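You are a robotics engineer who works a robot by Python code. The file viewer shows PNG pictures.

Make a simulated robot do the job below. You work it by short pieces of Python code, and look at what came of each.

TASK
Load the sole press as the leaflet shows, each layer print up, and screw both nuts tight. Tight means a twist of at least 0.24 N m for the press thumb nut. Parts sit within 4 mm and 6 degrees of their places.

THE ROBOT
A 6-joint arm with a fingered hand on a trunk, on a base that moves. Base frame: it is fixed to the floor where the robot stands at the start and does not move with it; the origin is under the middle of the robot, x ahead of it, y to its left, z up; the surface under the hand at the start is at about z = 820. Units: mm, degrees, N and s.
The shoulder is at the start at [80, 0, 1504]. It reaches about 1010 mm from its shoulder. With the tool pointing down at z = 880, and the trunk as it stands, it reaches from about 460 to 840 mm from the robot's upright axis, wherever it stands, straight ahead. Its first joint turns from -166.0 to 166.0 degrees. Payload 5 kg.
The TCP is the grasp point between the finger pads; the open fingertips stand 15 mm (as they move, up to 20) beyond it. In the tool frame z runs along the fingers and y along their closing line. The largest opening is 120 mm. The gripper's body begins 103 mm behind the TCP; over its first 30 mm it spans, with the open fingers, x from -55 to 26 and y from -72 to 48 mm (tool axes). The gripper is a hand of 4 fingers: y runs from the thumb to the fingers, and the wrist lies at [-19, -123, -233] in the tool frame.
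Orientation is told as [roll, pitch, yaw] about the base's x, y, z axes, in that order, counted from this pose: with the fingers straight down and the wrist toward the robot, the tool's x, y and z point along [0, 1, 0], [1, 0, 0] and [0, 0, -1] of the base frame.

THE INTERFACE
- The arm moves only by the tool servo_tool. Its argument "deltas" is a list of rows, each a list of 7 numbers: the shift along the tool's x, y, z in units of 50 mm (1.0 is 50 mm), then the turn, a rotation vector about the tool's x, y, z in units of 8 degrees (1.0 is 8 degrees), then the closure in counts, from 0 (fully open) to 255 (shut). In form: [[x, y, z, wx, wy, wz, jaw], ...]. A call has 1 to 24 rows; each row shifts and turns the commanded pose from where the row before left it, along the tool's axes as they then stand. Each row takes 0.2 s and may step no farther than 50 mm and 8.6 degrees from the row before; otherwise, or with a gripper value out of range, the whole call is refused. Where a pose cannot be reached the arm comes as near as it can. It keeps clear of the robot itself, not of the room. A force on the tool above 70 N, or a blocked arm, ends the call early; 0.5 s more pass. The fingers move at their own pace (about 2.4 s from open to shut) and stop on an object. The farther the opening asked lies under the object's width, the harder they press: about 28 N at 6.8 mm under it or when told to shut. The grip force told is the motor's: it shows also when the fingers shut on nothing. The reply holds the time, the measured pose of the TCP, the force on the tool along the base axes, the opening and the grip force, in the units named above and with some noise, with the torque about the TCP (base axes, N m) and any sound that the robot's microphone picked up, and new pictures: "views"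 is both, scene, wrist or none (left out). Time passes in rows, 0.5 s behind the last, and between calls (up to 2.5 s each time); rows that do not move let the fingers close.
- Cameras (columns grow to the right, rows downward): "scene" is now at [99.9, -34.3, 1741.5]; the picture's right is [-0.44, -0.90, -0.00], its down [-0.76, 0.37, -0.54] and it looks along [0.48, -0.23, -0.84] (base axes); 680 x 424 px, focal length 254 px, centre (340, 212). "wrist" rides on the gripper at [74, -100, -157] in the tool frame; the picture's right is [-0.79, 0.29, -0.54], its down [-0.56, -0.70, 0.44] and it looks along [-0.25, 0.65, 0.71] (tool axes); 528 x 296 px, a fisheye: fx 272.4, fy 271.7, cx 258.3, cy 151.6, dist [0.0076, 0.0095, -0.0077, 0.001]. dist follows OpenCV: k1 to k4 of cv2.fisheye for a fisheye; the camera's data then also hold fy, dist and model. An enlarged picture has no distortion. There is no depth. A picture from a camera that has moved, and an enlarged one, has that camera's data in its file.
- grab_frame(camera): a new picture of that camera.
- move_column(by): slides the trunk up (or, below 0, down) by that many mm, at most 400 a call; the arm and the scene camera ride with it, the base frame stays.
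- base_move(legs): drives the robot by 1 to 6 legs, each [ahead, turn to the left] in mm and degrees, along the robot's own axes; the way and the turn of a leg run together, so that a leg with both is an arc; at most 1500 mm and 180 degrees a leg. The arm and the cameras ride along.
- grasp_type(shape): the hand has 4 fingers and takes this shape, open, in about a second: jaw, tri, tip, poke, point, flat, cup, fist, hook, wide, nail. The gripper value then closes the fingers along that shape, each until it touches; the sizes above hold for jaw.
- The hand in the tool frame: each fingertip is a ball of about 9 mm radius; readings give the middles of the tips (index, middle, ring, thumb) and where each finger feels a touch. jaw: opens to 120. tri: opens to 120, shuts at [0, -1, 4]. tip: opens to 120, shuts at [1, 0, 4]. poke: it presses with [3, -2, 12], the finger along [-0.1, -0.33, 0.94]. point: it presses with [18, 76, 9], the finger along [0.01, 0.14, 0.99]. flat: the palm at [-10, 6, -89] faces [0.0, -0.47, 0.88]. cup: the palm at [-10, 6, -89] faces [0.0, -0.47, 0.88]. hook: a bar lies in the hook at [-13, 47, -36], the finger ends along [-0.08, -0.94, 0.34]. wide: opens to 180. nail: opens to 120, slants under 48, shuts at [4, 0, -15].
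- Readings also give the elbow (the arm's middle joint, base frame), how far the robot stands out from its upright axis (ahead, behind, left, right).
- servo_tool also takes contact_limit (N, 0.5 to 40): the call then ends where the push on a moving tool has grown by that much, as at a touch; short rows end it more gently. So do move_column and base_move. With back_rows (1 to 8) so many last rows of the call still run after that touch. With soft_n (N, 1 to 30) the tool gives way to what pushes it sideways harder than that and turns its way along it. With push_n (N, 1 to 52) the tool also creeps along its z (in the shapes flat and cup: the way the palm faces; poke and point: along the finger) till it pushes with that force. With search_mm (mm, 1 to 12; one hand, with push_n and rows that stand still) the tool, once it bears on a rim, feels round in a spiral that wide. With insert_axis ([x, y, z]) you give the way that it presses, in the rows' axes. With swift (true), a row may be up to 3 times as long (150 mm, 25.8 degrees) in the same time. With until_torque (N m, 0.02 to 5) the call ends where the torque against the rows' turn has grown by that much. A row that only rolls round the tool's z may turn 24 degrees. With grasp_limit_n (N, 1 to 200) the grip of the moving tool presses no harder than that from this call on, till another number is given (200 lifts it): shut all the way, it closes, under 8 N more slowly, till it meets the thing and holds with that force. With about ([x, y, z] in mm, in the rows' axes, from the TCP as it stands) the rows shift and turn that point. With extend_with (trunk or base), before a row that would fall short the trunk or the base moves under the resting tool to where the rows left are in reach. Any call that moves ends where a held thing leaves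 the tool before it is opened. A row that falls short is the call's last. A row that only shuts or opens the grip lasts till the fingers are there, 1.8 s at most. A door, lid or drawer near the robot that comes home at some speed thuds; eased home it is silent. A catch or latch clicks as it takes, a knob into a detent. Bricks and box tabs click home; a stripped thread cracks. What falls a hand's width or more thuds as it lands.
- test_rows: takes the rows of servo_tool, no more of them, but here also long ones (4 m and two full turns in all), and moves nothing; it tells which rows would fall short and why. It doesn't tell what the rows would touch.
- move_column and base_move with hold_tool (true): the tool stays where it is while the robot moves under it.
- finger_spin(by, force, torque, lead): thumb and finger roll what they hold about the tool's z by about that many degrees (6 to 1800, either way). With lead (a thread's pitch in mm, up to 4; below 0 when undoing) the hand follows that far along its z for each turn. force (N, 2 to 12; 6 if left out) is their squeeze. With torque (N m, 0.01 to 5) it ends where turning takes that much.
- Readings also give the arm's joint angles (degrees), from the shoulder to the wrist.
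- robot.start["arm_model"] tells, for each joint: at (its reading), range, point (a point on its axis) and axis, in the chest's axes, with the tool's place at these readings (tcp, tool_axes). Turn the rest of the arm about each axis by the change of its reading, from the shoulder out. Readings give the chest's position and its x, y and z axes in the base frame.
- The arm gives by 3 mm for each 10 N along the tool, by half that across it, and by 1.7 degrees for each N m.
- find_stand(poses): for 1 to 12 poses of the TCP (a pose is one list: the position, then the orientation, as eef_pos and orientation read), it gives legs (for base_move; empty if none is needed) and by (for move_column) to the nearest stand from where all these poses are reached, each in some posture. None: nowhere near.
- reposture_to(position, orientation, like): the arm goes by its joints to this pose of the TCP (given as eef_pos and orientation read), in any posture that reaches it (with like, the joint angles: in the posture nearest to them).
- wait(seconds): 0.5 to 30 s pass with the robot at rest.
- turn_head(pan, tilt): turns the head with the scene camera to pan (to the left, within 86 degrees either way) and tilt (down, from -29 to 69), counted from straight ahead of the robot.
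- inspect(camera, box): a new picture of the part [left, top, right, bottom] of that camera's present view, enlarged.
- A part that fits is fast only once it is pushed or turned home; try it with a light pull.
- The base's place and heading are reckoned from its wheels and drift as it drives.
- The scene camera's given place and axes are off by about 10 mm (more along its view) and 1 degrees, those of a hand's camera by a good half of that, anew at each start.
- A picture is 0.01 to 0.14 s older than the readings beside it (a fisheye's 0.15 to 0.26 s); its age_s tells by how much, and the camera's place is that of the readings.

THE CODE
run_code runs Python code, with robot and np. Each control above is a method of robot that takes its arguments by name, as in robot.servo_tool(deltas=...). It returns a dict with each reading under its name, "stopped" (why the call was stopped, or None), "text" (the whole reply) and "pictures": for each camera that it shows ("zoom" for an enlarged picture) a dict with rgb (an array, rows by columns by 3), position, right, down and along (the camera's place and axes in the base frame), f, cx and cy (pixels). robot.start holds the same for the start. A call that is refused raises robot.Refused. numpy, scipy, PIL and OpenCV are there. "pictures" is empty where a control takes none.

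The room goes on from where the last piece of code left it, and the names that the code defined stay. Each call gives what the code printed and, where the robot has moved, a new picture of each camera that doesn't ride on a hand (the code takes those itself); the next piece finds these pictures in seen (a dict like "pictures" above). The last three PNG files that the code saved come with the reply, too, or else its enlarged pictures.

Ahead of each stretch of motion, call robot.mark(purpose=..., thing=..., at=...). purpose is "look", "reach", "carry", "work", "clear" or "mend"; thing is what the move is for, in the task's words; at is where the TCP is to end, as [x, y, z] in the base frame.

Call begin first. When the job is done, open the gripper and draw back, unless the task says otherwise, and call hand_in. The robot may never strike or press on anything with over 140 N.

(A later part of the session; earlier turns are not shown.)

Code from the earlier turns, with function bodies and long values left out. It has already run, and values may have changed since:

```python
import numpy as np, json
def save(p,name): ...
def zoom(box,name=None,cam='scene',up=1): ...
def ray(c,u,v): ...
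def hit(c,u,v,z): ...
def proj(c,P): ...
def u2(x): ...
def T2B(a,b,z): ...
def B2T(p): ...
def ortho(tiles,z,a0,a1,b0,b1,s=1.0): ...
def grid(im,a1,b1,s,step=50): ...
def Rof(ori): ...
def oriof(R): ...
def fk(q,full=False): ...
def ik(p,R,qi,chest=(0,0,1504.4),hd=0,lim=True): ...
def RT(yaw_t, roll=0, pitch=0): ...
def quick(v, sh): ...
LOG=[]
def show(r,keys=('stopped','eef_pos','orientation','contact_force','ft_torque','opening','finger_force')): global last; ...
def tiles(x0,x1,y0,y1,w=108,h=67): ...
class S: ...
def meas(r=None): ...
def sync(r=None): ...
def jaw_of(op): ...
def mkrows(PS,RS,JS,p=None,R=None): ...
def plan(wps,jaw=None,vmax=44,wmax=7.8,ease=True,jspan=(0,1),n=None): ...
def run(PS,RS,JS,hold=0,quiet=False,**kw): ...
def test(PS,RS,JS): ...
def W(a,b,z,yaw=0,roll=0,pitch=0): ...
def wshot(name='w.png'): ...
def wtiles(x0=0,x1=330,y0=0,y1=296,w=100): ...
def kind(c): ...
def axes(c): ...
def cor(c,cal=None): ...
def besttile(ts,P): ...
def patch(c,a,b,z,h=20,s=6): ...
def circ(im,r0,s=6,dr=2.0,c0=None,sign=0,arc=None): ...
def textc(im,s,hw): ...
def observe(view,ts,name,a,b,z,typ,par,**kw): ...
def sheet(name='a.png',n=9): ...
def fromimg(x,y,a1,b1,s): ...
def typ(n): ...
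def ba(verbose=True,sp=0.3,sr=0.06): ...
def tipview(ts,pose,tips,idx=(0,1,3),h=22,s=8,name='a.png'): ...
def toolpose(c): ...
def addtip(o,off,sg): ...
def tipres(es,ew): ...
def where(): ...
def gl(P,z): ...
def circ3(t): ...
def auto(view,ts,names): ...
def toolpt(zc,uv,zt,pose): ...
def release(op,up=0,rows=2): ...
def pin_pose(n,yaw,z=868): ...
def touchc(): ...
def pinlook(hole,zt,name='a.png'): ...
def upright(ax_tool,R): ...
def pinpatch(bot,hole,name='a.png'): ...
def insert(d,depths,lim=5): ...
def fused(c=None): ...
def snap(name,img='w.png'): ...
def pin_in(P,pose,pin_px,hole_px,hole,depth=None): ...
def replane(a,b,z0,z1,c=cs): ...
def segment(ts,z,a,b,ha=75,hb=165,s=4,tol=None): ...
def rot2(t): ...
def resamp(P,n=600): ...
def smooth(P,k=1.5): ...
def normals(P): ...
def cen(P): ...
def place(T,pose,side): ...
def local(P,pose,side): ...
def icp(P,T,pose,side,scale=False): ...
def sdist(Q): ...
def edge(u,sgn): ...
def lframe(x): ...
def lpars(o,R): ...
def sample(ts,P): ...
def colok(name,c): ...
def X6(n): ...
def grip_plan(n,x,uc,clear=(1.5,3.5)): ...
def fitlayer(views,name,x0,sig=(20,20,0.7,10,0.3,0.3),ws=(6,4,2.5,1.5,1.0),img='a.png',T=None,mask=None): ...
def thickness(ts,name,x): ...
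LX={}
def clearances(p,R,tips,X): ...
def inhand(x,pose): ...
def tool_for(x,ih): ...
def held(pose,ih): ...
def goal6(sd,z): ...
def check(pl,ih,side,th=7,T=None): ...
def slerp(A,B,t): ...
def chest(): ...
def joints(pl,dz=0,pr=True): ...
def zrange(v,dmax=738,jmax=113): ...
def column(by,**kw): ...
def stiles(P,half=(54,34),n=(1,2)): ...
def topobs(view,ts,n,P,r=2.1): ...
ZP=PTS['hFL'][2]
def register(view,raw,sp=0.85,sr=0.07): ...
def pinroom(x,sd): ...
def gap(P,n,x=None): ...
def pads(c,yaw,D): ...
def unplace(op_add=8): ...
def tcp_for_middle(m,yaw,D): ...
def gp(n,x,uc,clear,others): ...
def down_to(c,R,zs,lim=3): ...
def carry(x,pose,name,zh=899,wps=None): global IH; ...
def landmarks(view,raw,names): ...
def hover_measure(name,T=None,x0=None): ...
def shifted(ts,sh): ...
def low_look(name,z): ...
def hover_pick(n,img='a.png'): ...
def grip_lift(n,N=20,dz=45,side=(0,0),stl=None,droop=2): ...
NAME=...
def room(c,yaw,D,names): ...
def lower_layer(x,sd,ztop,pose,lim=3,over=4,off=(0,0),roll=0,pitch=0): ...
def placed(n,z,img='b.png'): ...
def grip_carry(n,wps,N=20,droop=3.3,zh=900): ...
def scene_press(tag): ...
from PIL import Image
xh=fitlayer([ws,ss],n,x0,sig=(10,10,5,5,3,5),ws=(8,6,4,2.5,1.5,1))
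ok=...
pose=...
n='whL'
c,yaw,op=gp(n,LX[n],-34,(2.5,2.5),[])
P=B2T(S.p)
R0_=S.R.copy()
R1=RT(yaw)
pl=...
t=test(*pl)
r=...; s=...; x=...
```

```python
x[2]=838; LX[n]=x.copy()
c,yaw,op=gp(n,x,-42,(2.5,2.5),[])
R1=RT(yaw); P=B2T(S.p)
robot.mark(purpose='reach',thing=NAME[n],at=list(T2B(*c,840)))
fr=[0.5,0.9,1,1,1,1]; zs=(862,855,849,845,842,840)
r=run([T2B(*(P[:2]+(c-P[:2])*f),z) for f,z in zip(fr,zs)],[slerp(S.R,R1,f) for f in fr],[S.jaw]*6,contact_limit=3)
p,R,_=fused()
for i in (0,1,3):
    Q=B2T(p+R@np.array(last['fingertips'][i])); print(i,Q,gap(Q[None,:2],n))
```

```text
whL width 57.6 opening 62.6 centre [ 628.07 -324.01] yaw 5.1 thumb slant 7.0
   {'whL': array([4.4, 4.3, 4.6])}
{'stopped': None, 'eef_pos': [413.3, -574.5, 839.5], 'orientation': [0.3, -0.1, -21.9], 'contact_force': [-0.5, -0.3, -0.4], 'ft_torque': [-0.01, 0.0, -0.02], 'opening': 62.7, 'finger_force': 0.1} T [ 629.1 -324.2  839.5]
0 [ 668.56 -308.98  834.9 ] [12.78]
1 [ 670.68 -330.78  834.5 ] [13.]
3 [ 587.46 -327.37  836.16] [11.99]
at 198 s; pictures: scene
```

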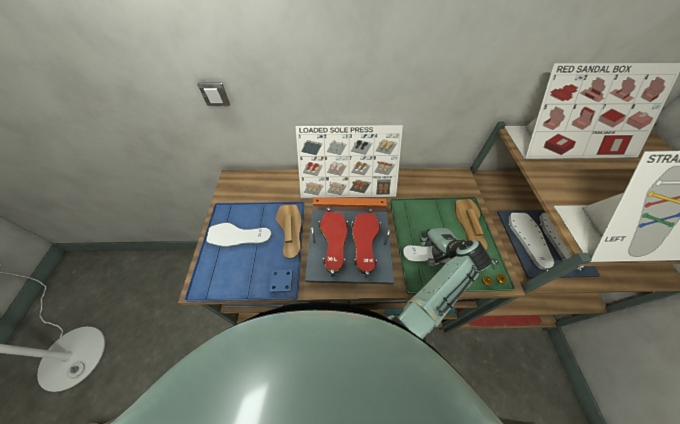

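```python
x,pose=grip_carry(n,lambda P,H:[(P[0],P[1]+12,935,0.08),(630,-245,972,0.28),(630,-110,972,0.60),(H[0],H[1]-22,955,0.80),(H[0],H[1],925,0.96)],droop=1.2,zh=901)
```

```text
{'stopped': None, 'eef_pos': [413.2, -574.4, 839.2], 'orientation': [0.3, -0.1, -21.9], 'contact_force': [0.9, -0.3, 0.2], 'ft_torque': [0.0, 0.01, 0.0], 'opening': 51.8, 'finger_force': 20.1} T [ 628.9 -324.2  839.2]
  > touch: [[11.4, 28.3, 5.6], [-11.3, 28.6, 4.9], -, [-0.3, -30.5, 4.4]]
[[10.7, 35.7, 4.9], [-10.6, 34.8, 5.0], [-31.9, -8.3, -72.1], [-0.1, -37.2, 3.8]]
hover [629.93  28.91 902.43] [-0.9   0.03 91.01]
15 every row is in reach
fingertips at the last pose, as now bent (base frame): [[582.0, -225.0, 898.0], [602.0, -235.0, 898.0], [601.0, -282.0, 975.0], [560.0, -294.0, 899.0]]
least room to a post (np.float64(11.0), (572, -6), 14) farthest a 785
j6 [ -72  -79  -86  -92  -96  -99 -102 -104 -106 -106 -106 -106 -107 -107 -106] elbow min 76.0 err 0.0
{'stopped': None, 'eef_pos': [574.9, -261.8, 904.0], 'orientation': [-0.7, -0.3, 63.7], 'contact_force': [0.4, -0.8, -0.3], 'ft_torque': [-0.01, 0.01, 0.02], 'opening': 51.1, 'finger_force': 20.4} T [631.1  27.7 904. ]
  > touch: [[11.8, 29.3, 4.7], [-12.4, 28.5, 5.4], -, [-0.1, -30.2, 3.8]]
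  off command by [ 0.5  -1.58  1.57]
p32 pose T [631.25  28.02 904.1 ] ori [-0.71 -0.17 90.59] minus command [ 1.32 -0.9   1.67] eef-cam [-0.31 -0.56 -0.21]
p32 shift [ 0.05  0.23 -0.09] turn [-0.    0.01  0.01] res {'gLhi': 5.5, 'gRhi': 4.7}
sp32 shift [-0.01  0.01  0.04] turn [0.01 0.   0.01] res {'gLbo': 0.2, 'gLho': 0.2, 'barL': 0.2}
whL fit [673.09  33.82 901.43  -3.06  -0.15   0.53] +- [0.08 0.06 0.13 0.05 0.18 0.06] n [125, 192] med 0.1
goal [670.48  34.87  -2.84] room [ 2.96 -0.01  2.11  1.46  4.66 -0.62]
at 203 s; pictures: scene, w.png, b.png, a.png
```

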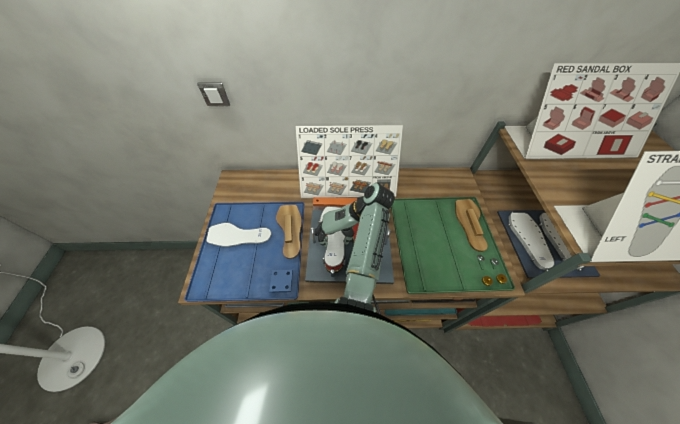

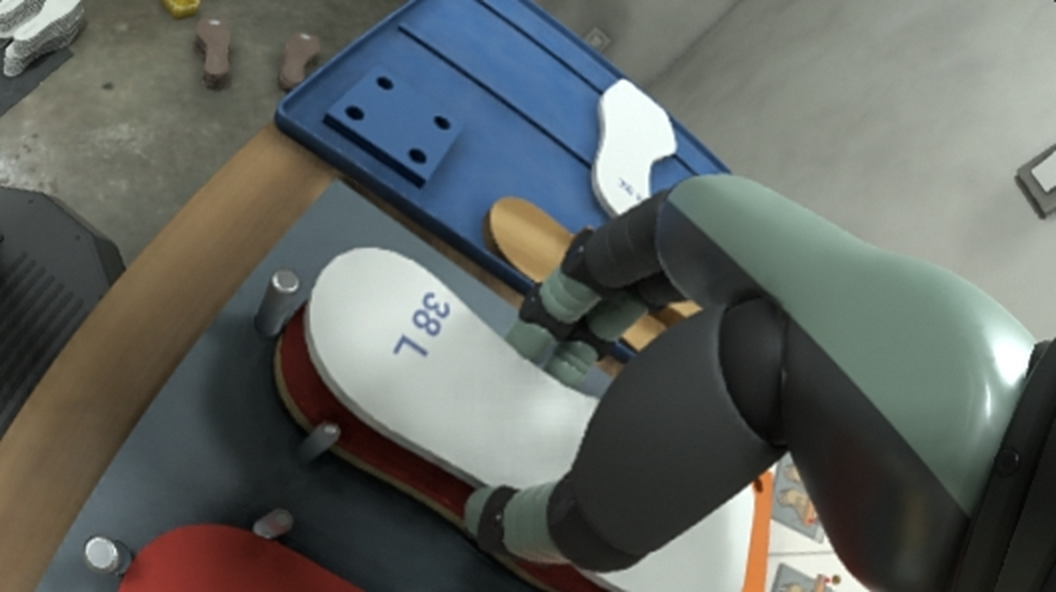

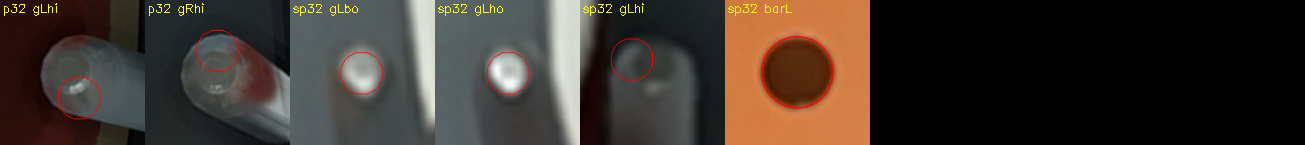

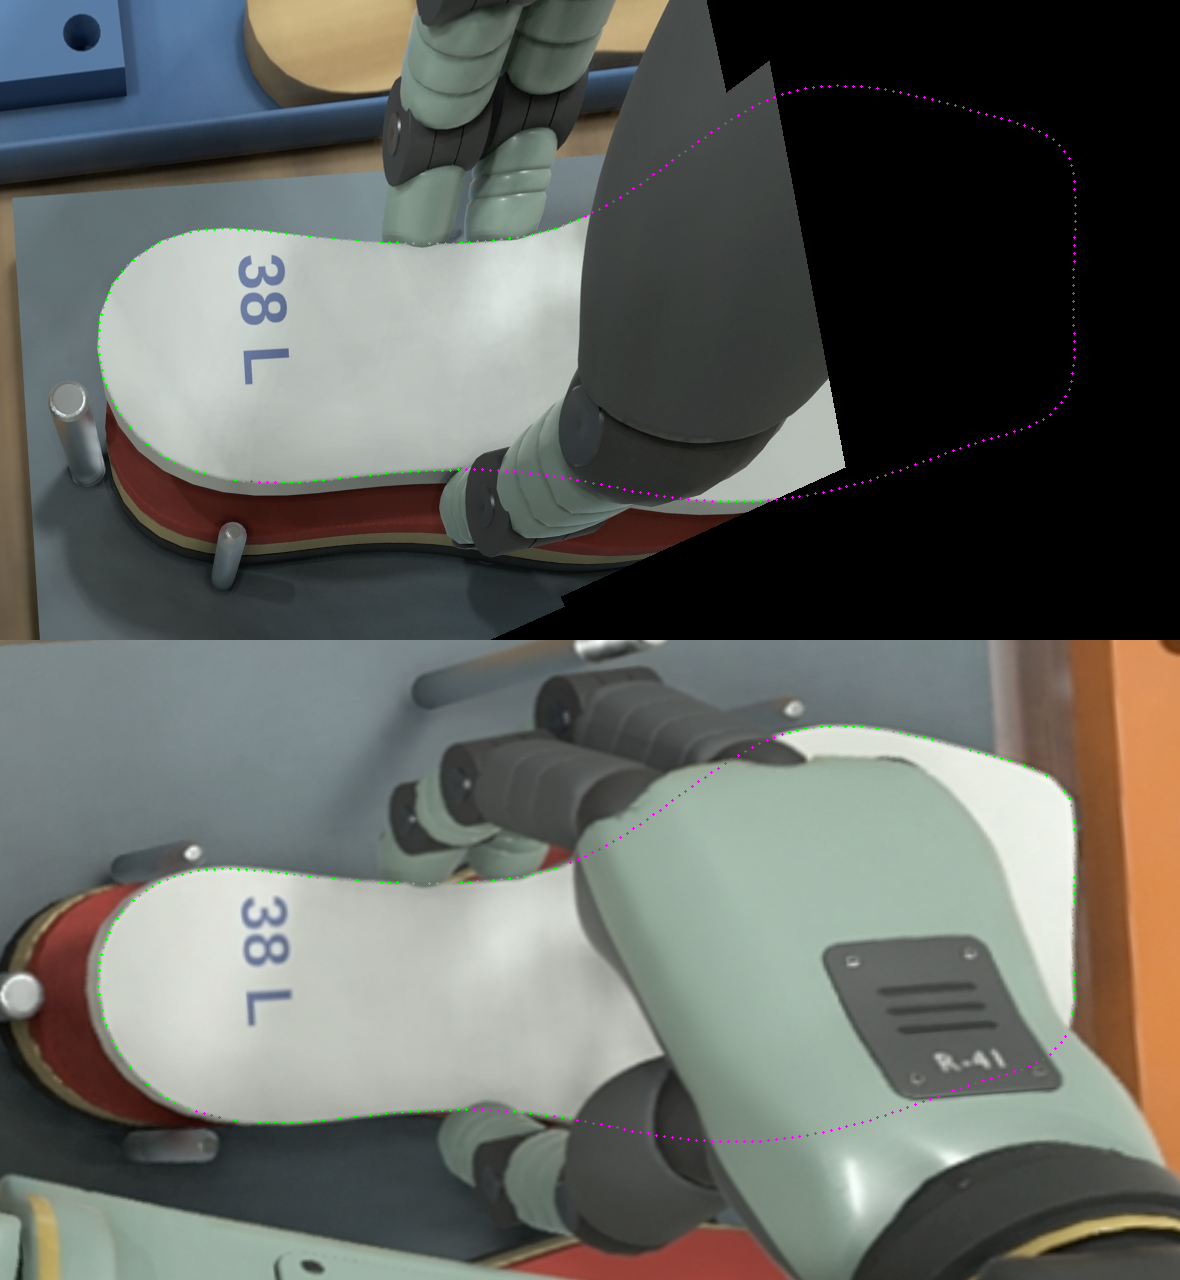

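```python
r=lower_layer(x,'L',874,pose,lim=3.5,off=(0,-0.3),roll=0.8)
xl=low_look(n,875)
```

```text
{'stopped': "stopped in row 9: the force on the tool changed by as much as was asked; the commanded pose now lies on the row's line, as far along as the tool got", 'eef_pos': [573.6, -259.3, 876.4], 'orientation': [-1.5, -0.5, 64.3], 'contact_force': [0.2, 1.1, 1.2], 'ft_torque': [-0.07, 0.05, 0.02], 'opening': 50.7, 'finger_force': 20.1} T [628.8  29.4 876.4]
  > touch: [[11.6, 28.2, 4.6], [-12.8, 29.4, 4.5], -, [0.4, -30.6, 4.1]]
layer top now about 874.431936066834 goal 874
tmp pose T [628.87  28.72 877.1 ] ori [-1.51 -0.48 91.22] minus command [ 0.07 -0.65  0.7 ] eef-cam [-0.14  1.29 -1.41]
whL fit [671.21  35.08 874.03  -2.83   0.38  -0.12] +- [0.12 0.07 0.16 0.05 0.19 0.06] n [115, 185] med 0.16
room [1.62 1.87 1.45 2.05 2.8  1.35]
at 206 s; pictures: scene, w.png, a.png
```

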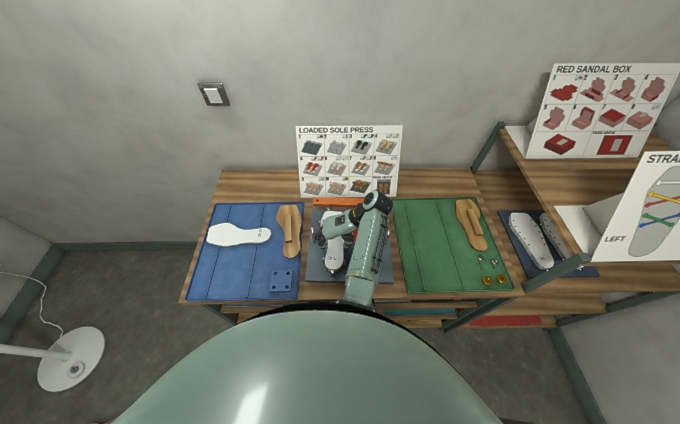

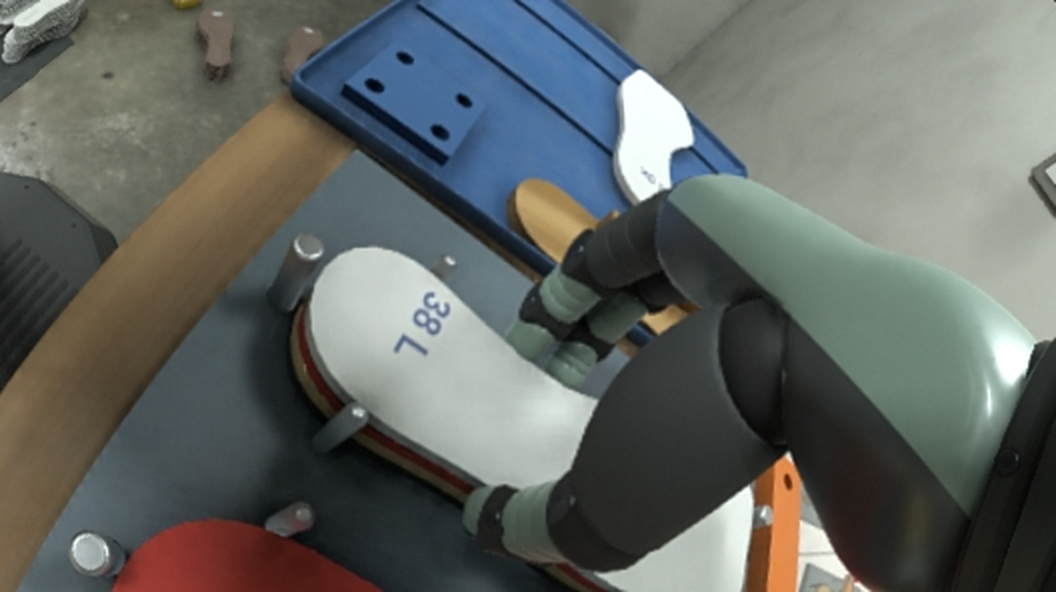

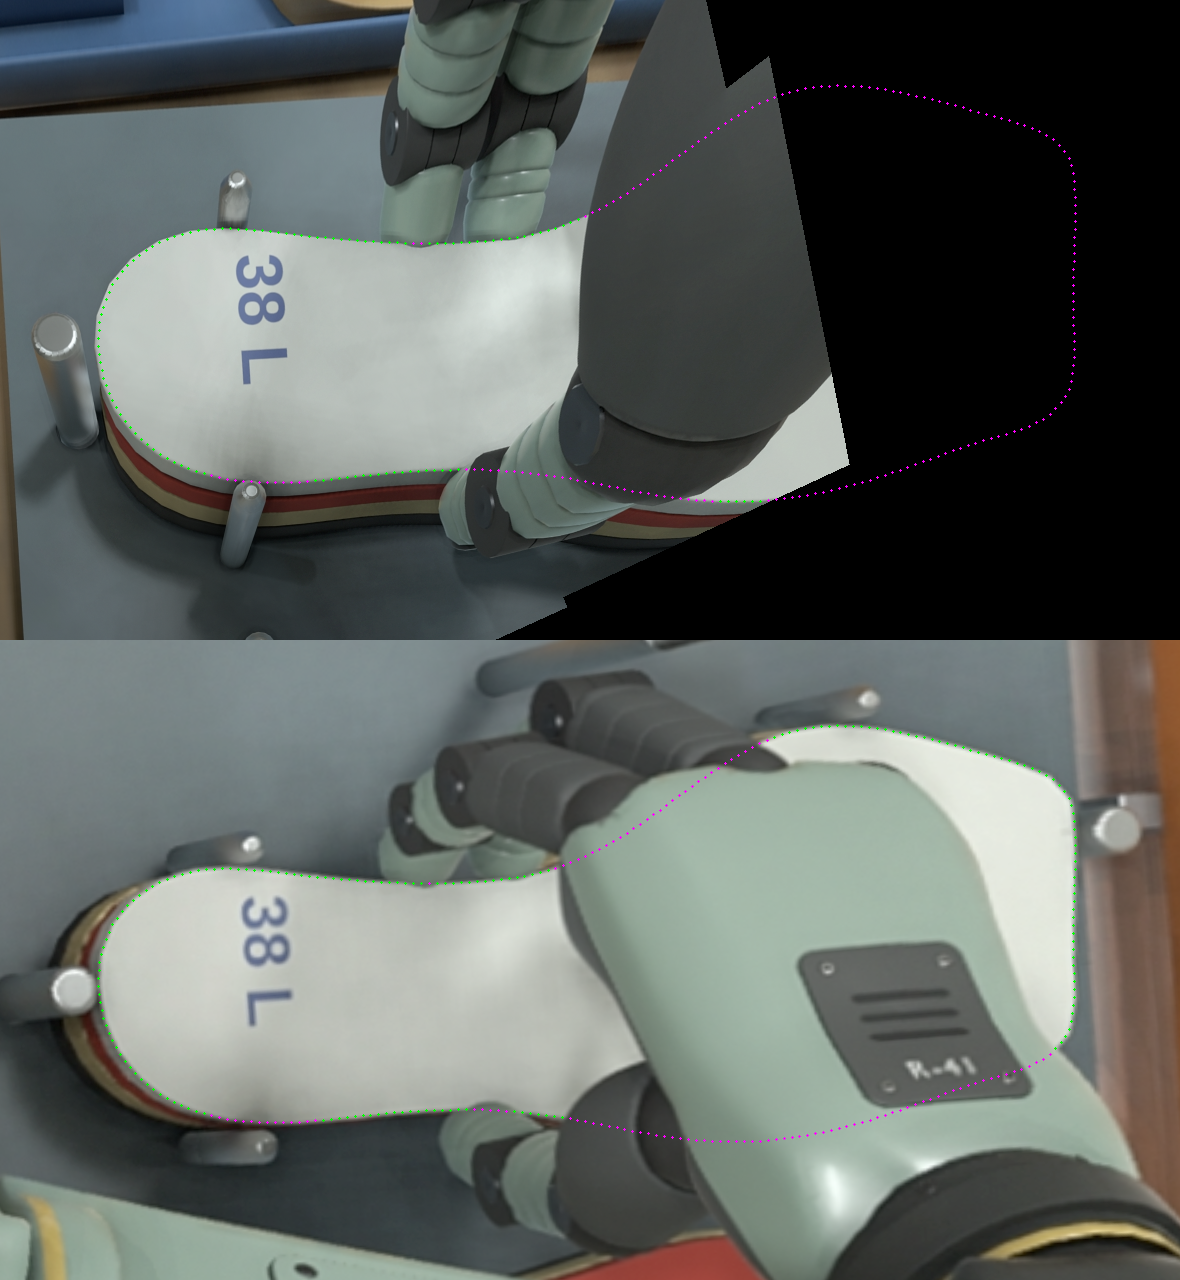

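```python
n='whR'
ss=[cor(t) for t in stiles([T2B(678,350,838),T2B(678,490,838)])]
xs=fitlayer([ss],n,LX[n],sig=(4,4,.1,2,.1,.1),img='b.png'); print(xs-LX[n])
c,yaw,op=gp(n,LX[n],-42,(2.5,2.5),[])
P=B2T(S.p); R0_=S.R.copy(); R1=RT(yaw)
robot.mark(purpose='clear',thing=NAME['whL'],at=list(T2B(P[0],P[1],930)))
r=run([T2B(P[0],P[1]-0.6,P[2])],[S.R],[jaw_of(last['opening']+8)])
P=B2T(S.p)
pl=plan([(T2B(P[0],P[1],892),R0_),(T2B(P[0],P[1],920),slerp(R0_,R1,0.02)),(T2B(P[0]+3,P[1]+6,952),slerp(R0_,R1,0.14)),(T2B(645,80,974),slerp(R0_,R1,0.35)),(T2B(665,210,968),slerp(R0_,R1,0.70)),(T2B(c[0],c[1]-15,910),R1),(T2B(*c,866),R1)],jaw=jaw_of(op),jspan=(0.3,0.8))
t=test(*pl); print(len(pl[0]),t); _=joints(pl)
if 'every row' in t:
    robot.mark(purpose='reach',thing=NAME[n],at=list(T2B(*c,866)))
    r=run(*pl,hold=2)
    x,s=hover_pick(n)
    ss=[cor(t) for t in stiles([T2B(590,-20,867),T2B(760,-20,867)])]
    xb=fitlayer([ss],'whL',goal6('L',874),sig=(5,5,.1,3,.1,.1),img='b.png')
```

```text
whR fit [678.06 421.09 838.03  96.91  -0.2   -0.03] +- [0.07 0.08 0.1  0.05 0.07 0.06] n [300] med 0.09
[-0.05  0.12  0.02  0.13 -0.11 -0.02]
whR width 57.6 opening 62.6 centre [674.11 380.29] yaw 2.9 thumb slant 7.0
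   {'whR': array([4.4, 4.4, 4.4])}
{'stopped': None, 'eef_pos': [573.7, -259.4, 875.9], 'orientation': [-1.5, -0.7, 64.2], 'contact_force': [-1.3, 0.3, -1.8], 'ft_torque': [-0.02, 0.01, -0.01], 'opening': 59.5, 'finger_force': 0.0} T [628.9  29.3 875.9]
16 every row is in reach
fingertips at the last pose, as now bent (base frame): [[816.0, 26.0, 865.0], [807.0, 6.0, 865.0], [757.0, 3.0, 948.0], [738.0, 49.0, 866.0]]
j6 [-106 -108 -106 -103  -99  -94  -90  -85  -81  -78  -77  -76  -75  -72  -67  -65] elbow min 73.0 err 0.0
{'stopped': None, 'eef_pos': [774.3, 33.3, 869.9], 'orientation': [0.7, 0.0, -24.4], 'contact_force': [-0.2, 0.1, 0.0], 'ft_torque': [0.01, 0.02, 0.01], 'opening': 61.3, 'finger_force': 0.1} T [674.8 381.2 869.9]
  off command by [1.01 0.5  3.9 ]
p33 pose T [675.04 380.59 870.39] ori [0.7  0.1  2.55] minus command [0.93 0.3  4.39] eef-cam [-0.51  1.2  -0.98]
whR fit [678.13 420.29 835.93  96.89  -0.08   0.01] +- [0.11 0.11 0.21 0.09 0.09 0.1 ] n [183] med 0.01
  seen minus map [ 0.02 -0.69 -2.08  0.1   0.01  0.01]
whL fit [671.31  34.95 874.05  -2.94   0.01  -0.08] +- [0.09 0.06 0.1  0.05 0.1  0.06] n [300] med 0.26
at 210 s; pictures: scene, w.png, a.png, b.png
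```

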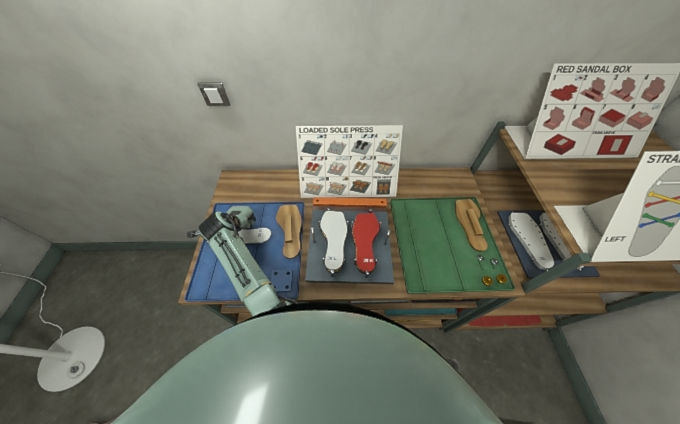

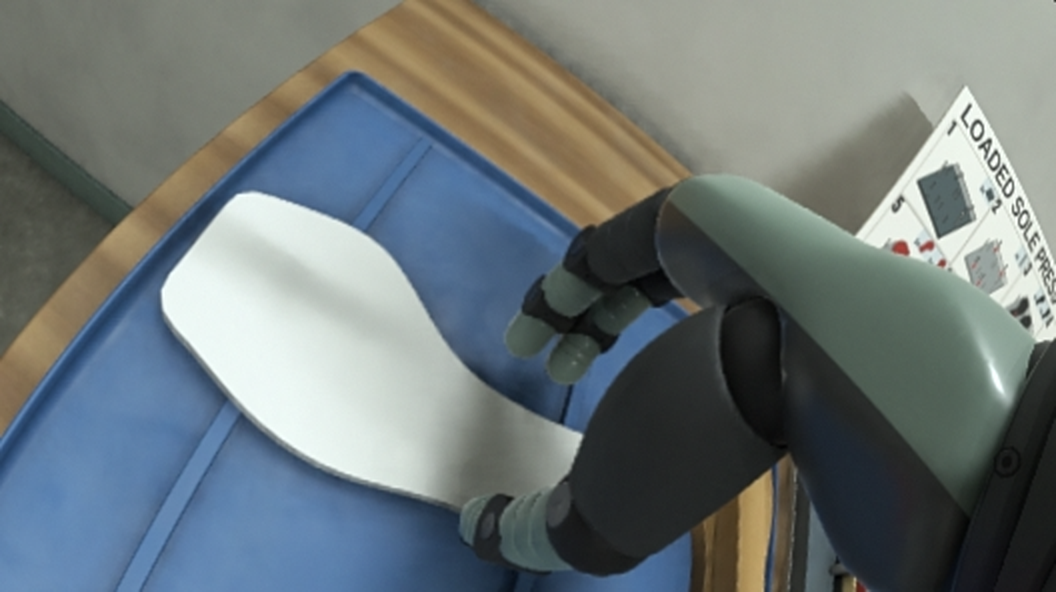

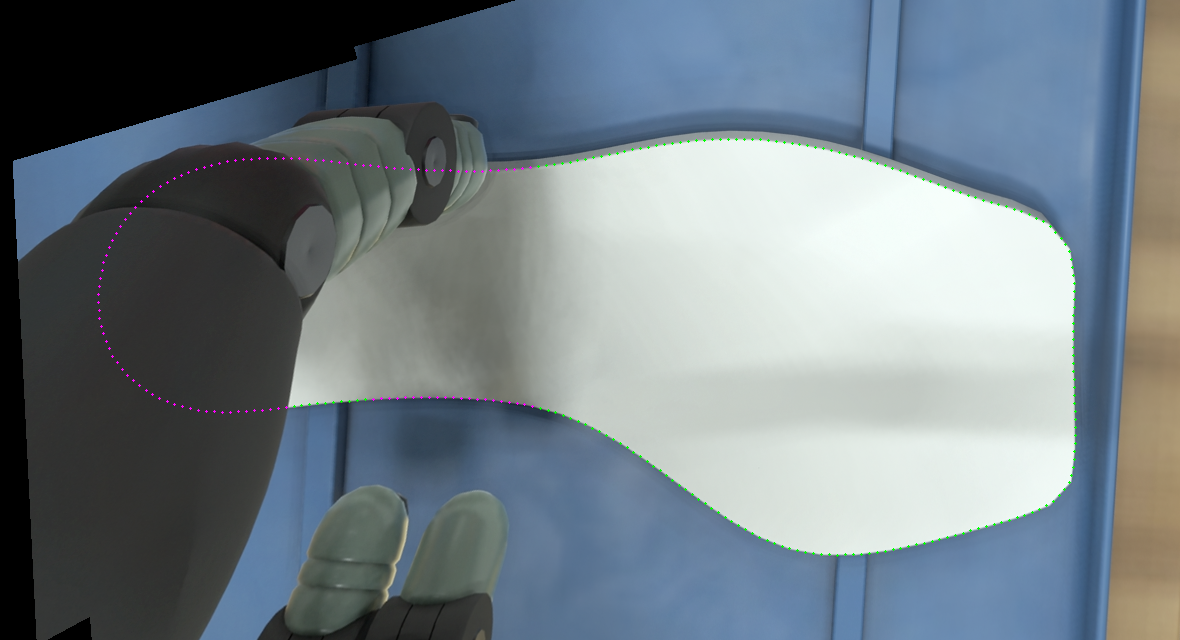

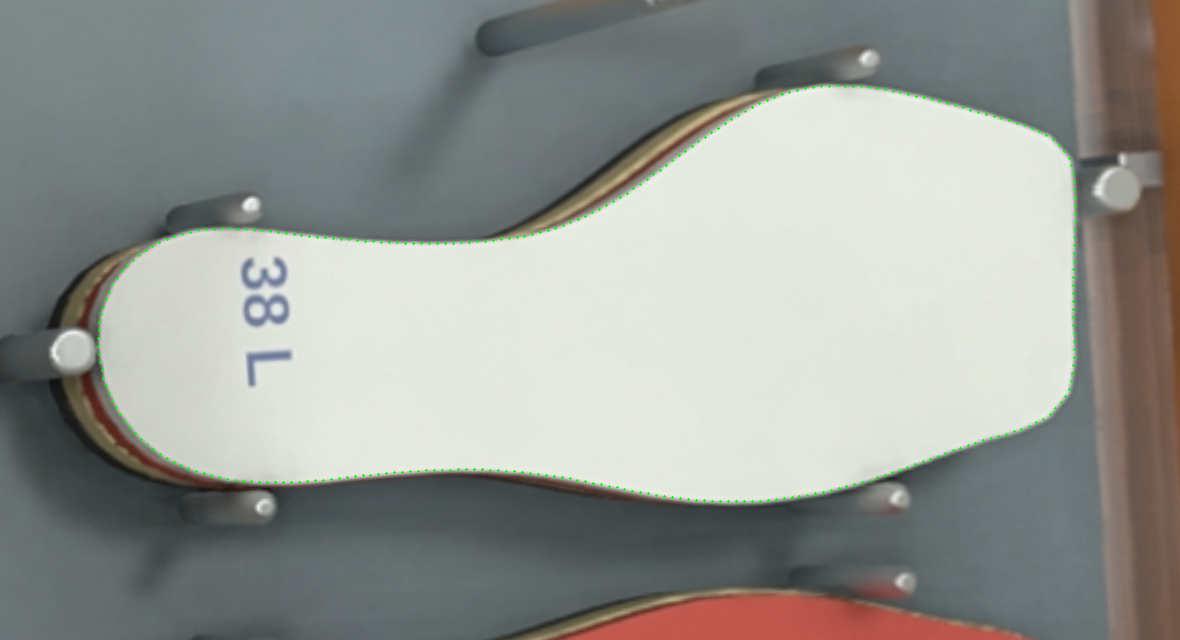

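```python
p,R=where(); print(last['chest position'], LOG[-2]['chest position'])
ws=[cor(t) for t in wtiles()]
x=fitlayer([ws],n,LX[n],sig=(4,4,2.0,1,.1,.1),img=None); print(x-LX[n])
```

```text
at rest T [675.3  379.99 870.88] ori [0.7  0.19 2.49]  minus command [ 0.26 -0.6   0.49]
[74.0, -28.2, 1484.2] [74.1, -28.4, 1484.2]
whR fit [678.42 419.69 836.35  96.9   -0.1   -0.  ] +- [0.12 0.11 0.21 0.09 0.09 0.1 ] n [182] med 0.0
[ 0.31 -1.28 -1.66  0.11 -0.01  0.  ]
at 210 s; pictures: 1095_zoom.png, 1096_zoom.png, 1097_zoom.png
```

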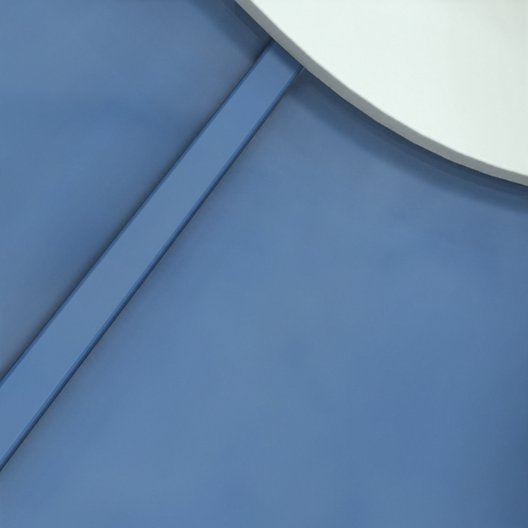

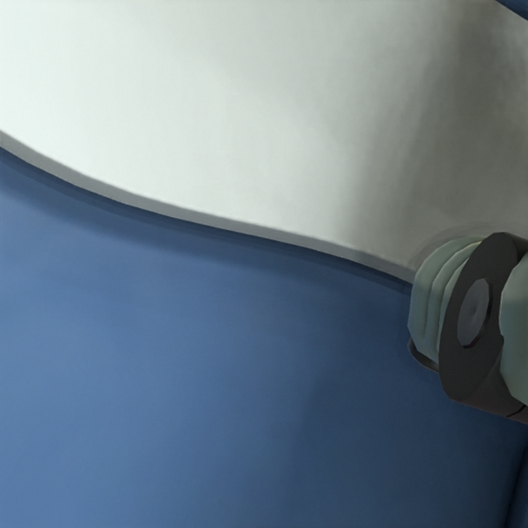

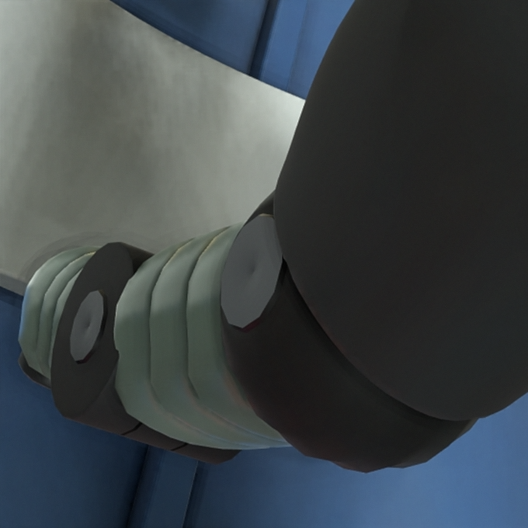

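```python
x=np.array([678.2,420.1,836.3,96.9,0,0]); LX[n]=x.copy()
c,yaw,op=gp(n,x,-42,(2.5,2.5),[])
robot.mark(purpose='reach',thing=NAME[n],at=list(T2B(*c,839)))
r=down_to(c,RT(yaw),(864,856,849,844,841,839),lim=3)
p,R,_=fused()
for i in (0,1,3):
    Q=B2T(p+R@np.array(last['fingertips'][i])); print(i,Q,gap(Q[None,:2],n))
if not r['stopped']:
    x,pose=grip_carry(n,lambda P,H:[(P[0]-3,P[1]-15,935,0.08),(655,240,975,0.35),(635,90,975,0.68),(H[0],H[1]+35,962,0.88),(H[0],H[1],928,0.98)],droop=1.0,zh=901)
```

```text
whR width 57.6 opening 62.6 centre [674.28 379.41] yaw 3.0 thumb slant 7.0
   {'whR': array([4.4, 4.4, 4.4])}
{'stopped': None, 'eef_pos': [773.8, 32.1, 838.9], 'orientation': [0.8, 0.0, -24.3], 'contact_force': [0.9, 0.3, 0.3], 'ft_torque': [-0.03, 0.0, -0.02], 'opening': 61.3, 'finger_force': 0.1} T [674.9 379.9 838.9]
z 839.5170218513167
0 [713.11 392.02 834.14] [10.61]
1 [715.   369.97 835.04] [11.28]
3 [634.48 377.48 834.94] [11.04]
{'stopped': None, 'eef_pos': [773.4, 31.9, 838.5], 'orientation': [0.7, 0.0, -24.5], 'contact_force': [0.7, 0.3, 0.2], 'ft_torque': [-0.02, 0.0, -0.05], 'opening': 52.7, 'finger_force': 20.3} T [674.6 379.5 838.5]
  > touch: [[12.0, 29.8, 5.1], [-11.4, 28.7, 4.3], -, [0.1, -29.7, 3.6]]
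[[11.2, 36.0, 5.3], [-11.3, 36.4, 3.5], [-31.9, -7.8, -72.5], [0.3, -37.3, 3.1]]
hover [631.09 -76.85 903.83] [  1.71   0.11 -90.34]
16 every row is in reach
fingertips at the last pose, as now bent (base frame): [[520.0, -392.0, 894.0], [501.0, -381.0, 895.0], [499.0, -332.0, 971.0], [544.0, -322.0, 897.0]]
least room to a post (np.float64(11.0), (730, -34), 15) farthest a 787
j6 [ -64  -72  -80  -86  -91  -95  -98 -101 -104 -106 -107 -107 -107 -106 -104 -103] elbow min 72.0 err 0.0
{'stopped': None, 'eef_pos': [527.8, -354.8, 898.3], 'orientation': [1.6, 0.4, -117.7], 'contact_force': [1.0, -0.1, -0.9], 'ft_torque': [0.06, 0.04, -0.01], 'opening': 52.1, 'finger_force': 19.8} T [631.3 -76.5 898.3]
  > touch: [[12.1, 29.4, 4.4], [-11.1, 28.7, 3.6], -, [-0.2, -29.6, 2.6]]
  off command by [ 0.38  0.18 -5.53]
p34 pose T [631.22 -76.74 898.97] ori [  1.62   0.49 -90.8 ] minus command [ 0.13  0.11 -4.86] eef-cam [ 0.25  0.46 -1.34]
p34 shift [0.13 0.17 0.78] turn [ 0.03 -0.01  0.  ] res {'gLbi': 0.8, 'gRbi': 0.3, 'barR': 0.6}
sp34 shift [ 0.33 -0.01 -0.13] turn [ 0. -0.  0.] res {'gRbo': 0.4, 'gLhi': 0.2, 'gRhi': 0.4, 'gRho': 0.9, 'barR': 0.6}
whR fit [672.87 -81.66 896.44   4.05   0.97   2.35] +- [0.1  0.07 0.18 0.05 0.13 0.06] n [167, 174] med 0.15
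goal [671.93 -82.54   4.1 ] room [2.45 0.62 2.57 1.   2.99 1.13]
at 218 s; pictures: scene, w.png, b.png, a.png
```

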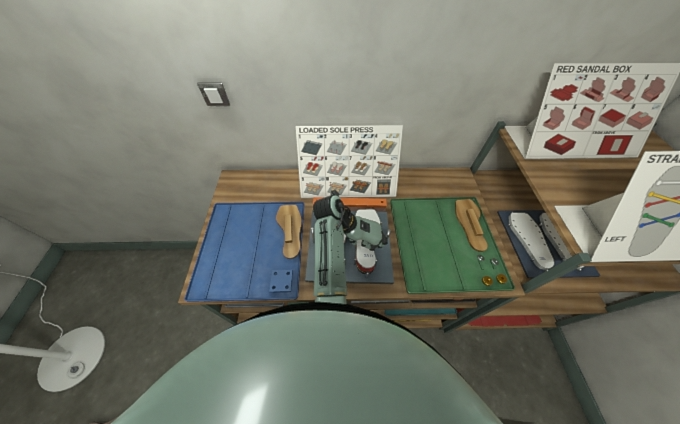

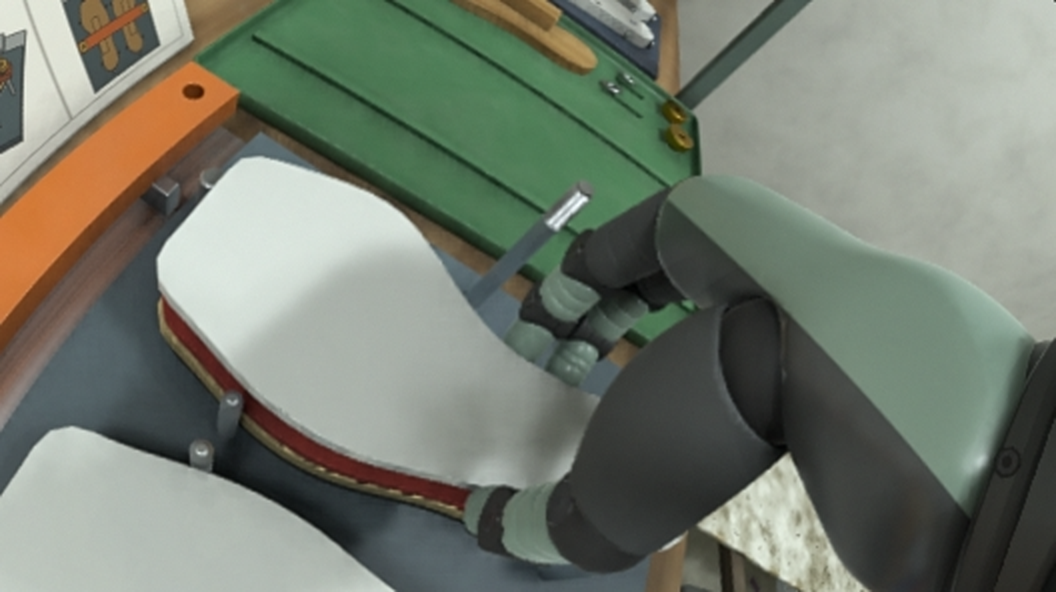

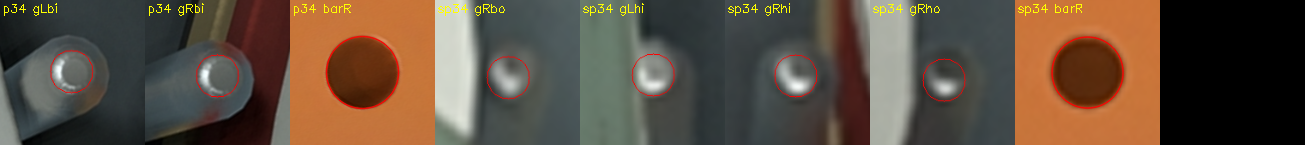

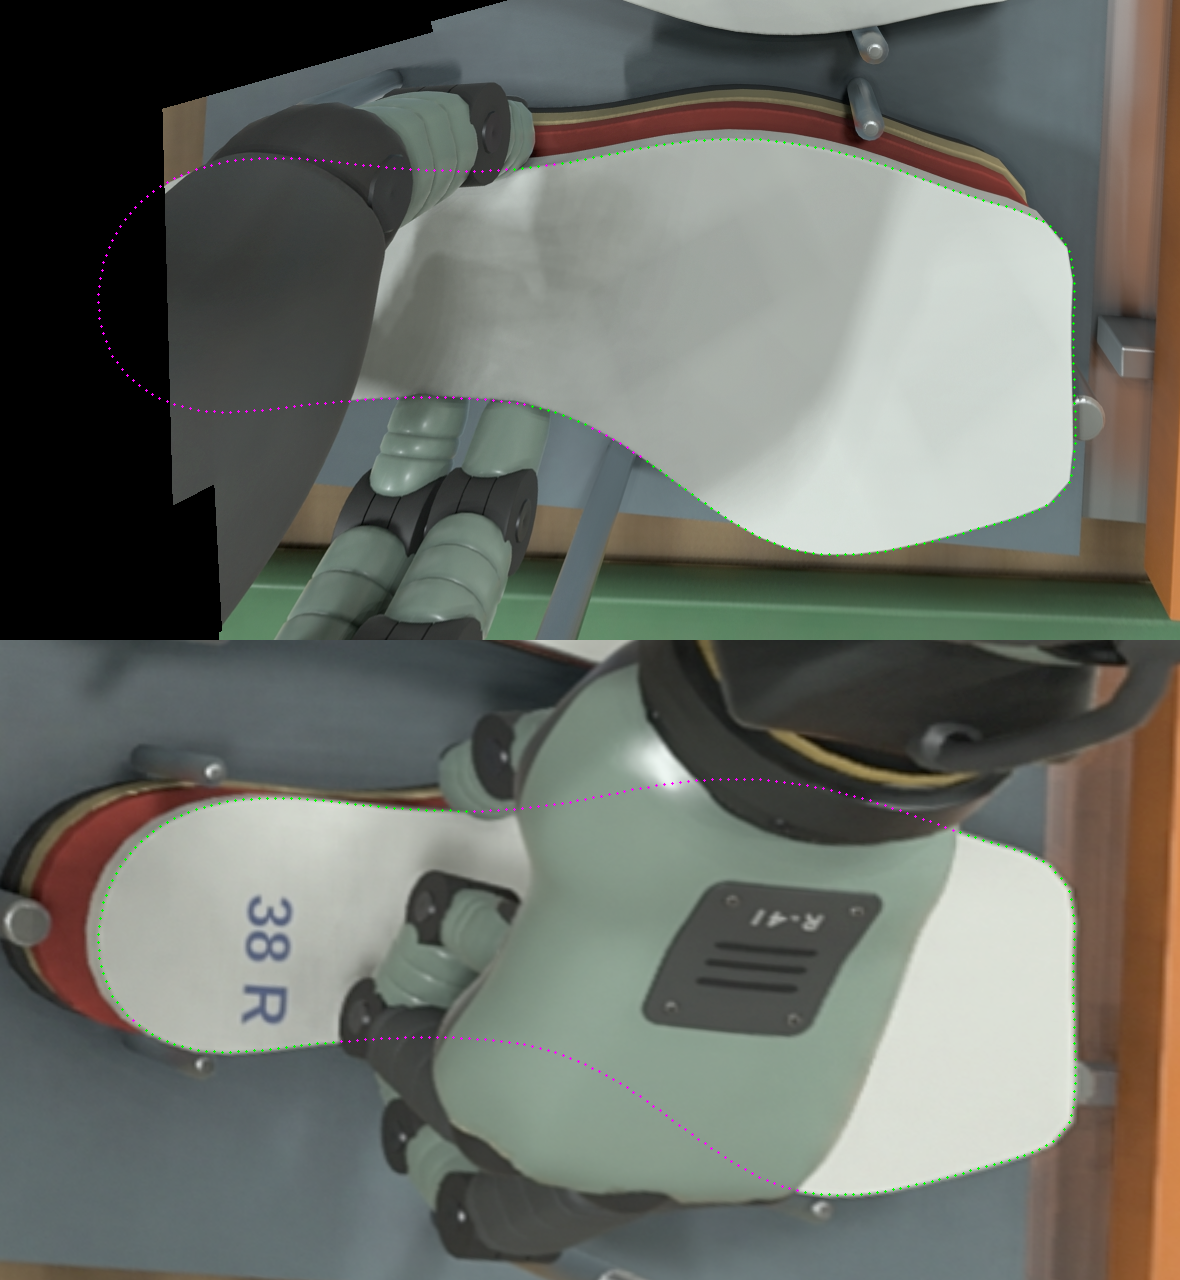

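```python
r=lower_layer(x,'R',874,pose,lim=3.5,pitch=0.3)
xl=low_look(n,875)
```

```text
{'stopped': "stopped in row 8: the force on the tool changed by as much as was asked; the commanded pose now lies on the row's line, as far along as the tool got", 'eef_pos': [527.4, -355.3, 876.9], 'orientation': [3.8, -0.1, -117.7], 'contact_force': [1.2, 0.5, 0.4], 'ft_torque': [0.03, 0.01, 0.01], 'opening': 52.2, 'finger_force': 19.8} T [631.2 -77.1 876.9]
  > touch: [[11.9, 29.0, 5.3], [-10.4, 29.4, 4.3], -, [-0.7, -30.2, 2.1]]
layer top now about 874.7119150773684 goal 874
tmp pose T [630.39 -77.33 877.24] ori [  3.81  -0.06 -90.76] minus command [-0.83 -0.19  0.34] eef-cam [ 1.65  0.39 -0.68]
whR fit [671.54 -82.33 875.37   4.04   0.15   0.09] +- [0.09 0.07 0.16 0.05 0.13 0.07] n [153, 186] med 0.1
room [1.93 1.61 2.13 1.42 1.62 2.48]
at 220 s; pictures: scene, w.png, a.png
```

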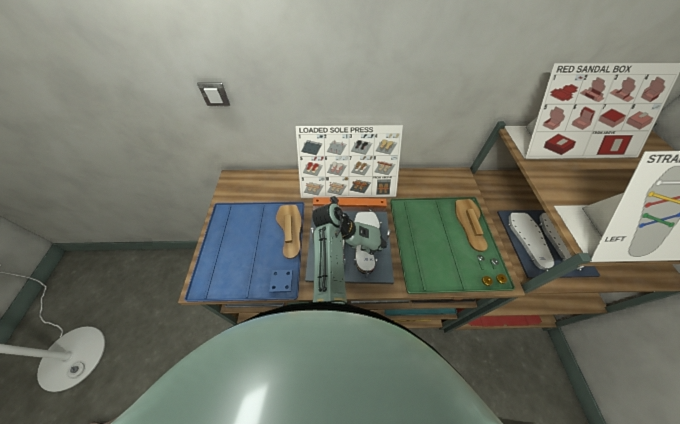

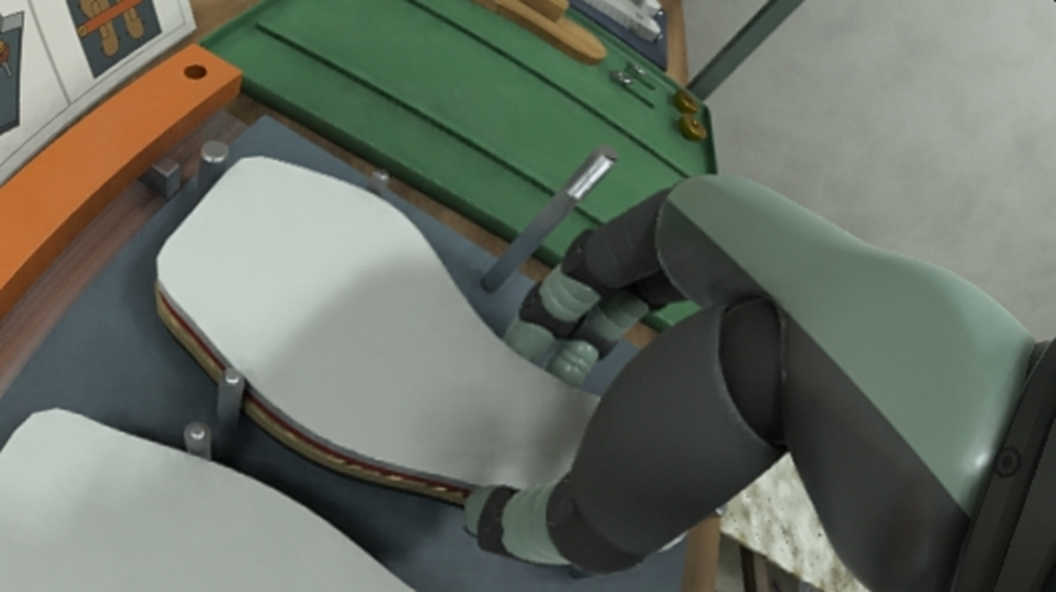

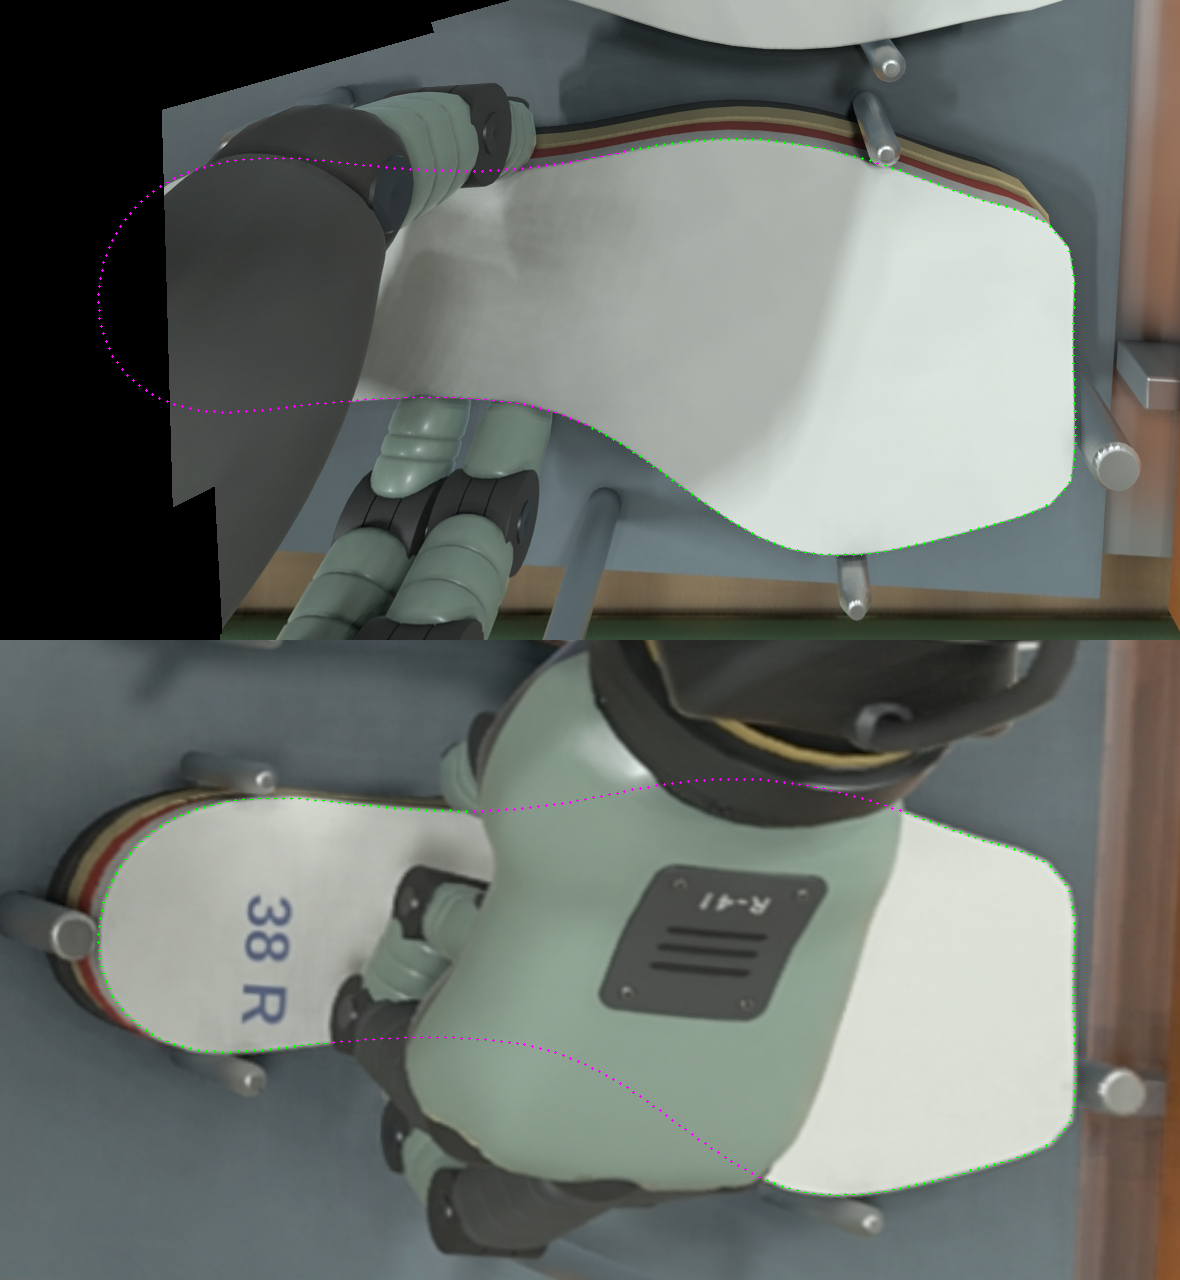

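```python
tl=[cor(t) for t in stiles([T2B(630,220,845),T2B(710,220,845),T2B(790,220,845)],half=(40,25))]
tr=[cor(t) for t in stiles([T2B(680,-520,845),T2B(760,-515,845),T2B(840,-505,845)],half=(40,25))]
o1=grid(ortho(tl,843,560,870,140,300,3),870,300,3,20); o2=grid(ortho(tr,843,610,920,-600,-440,3),920,-440,3,20)
Image.fromarray(np.hstack([o1,o2])).save('a.png')
z=zoom([296,152,404,198],'b.png',up=2)
z=zoom([225,0,365,60],'w.png',cam='wrist',up=2)
```

```text
at 220 s; pictures: a.png, b.png, w.png
```

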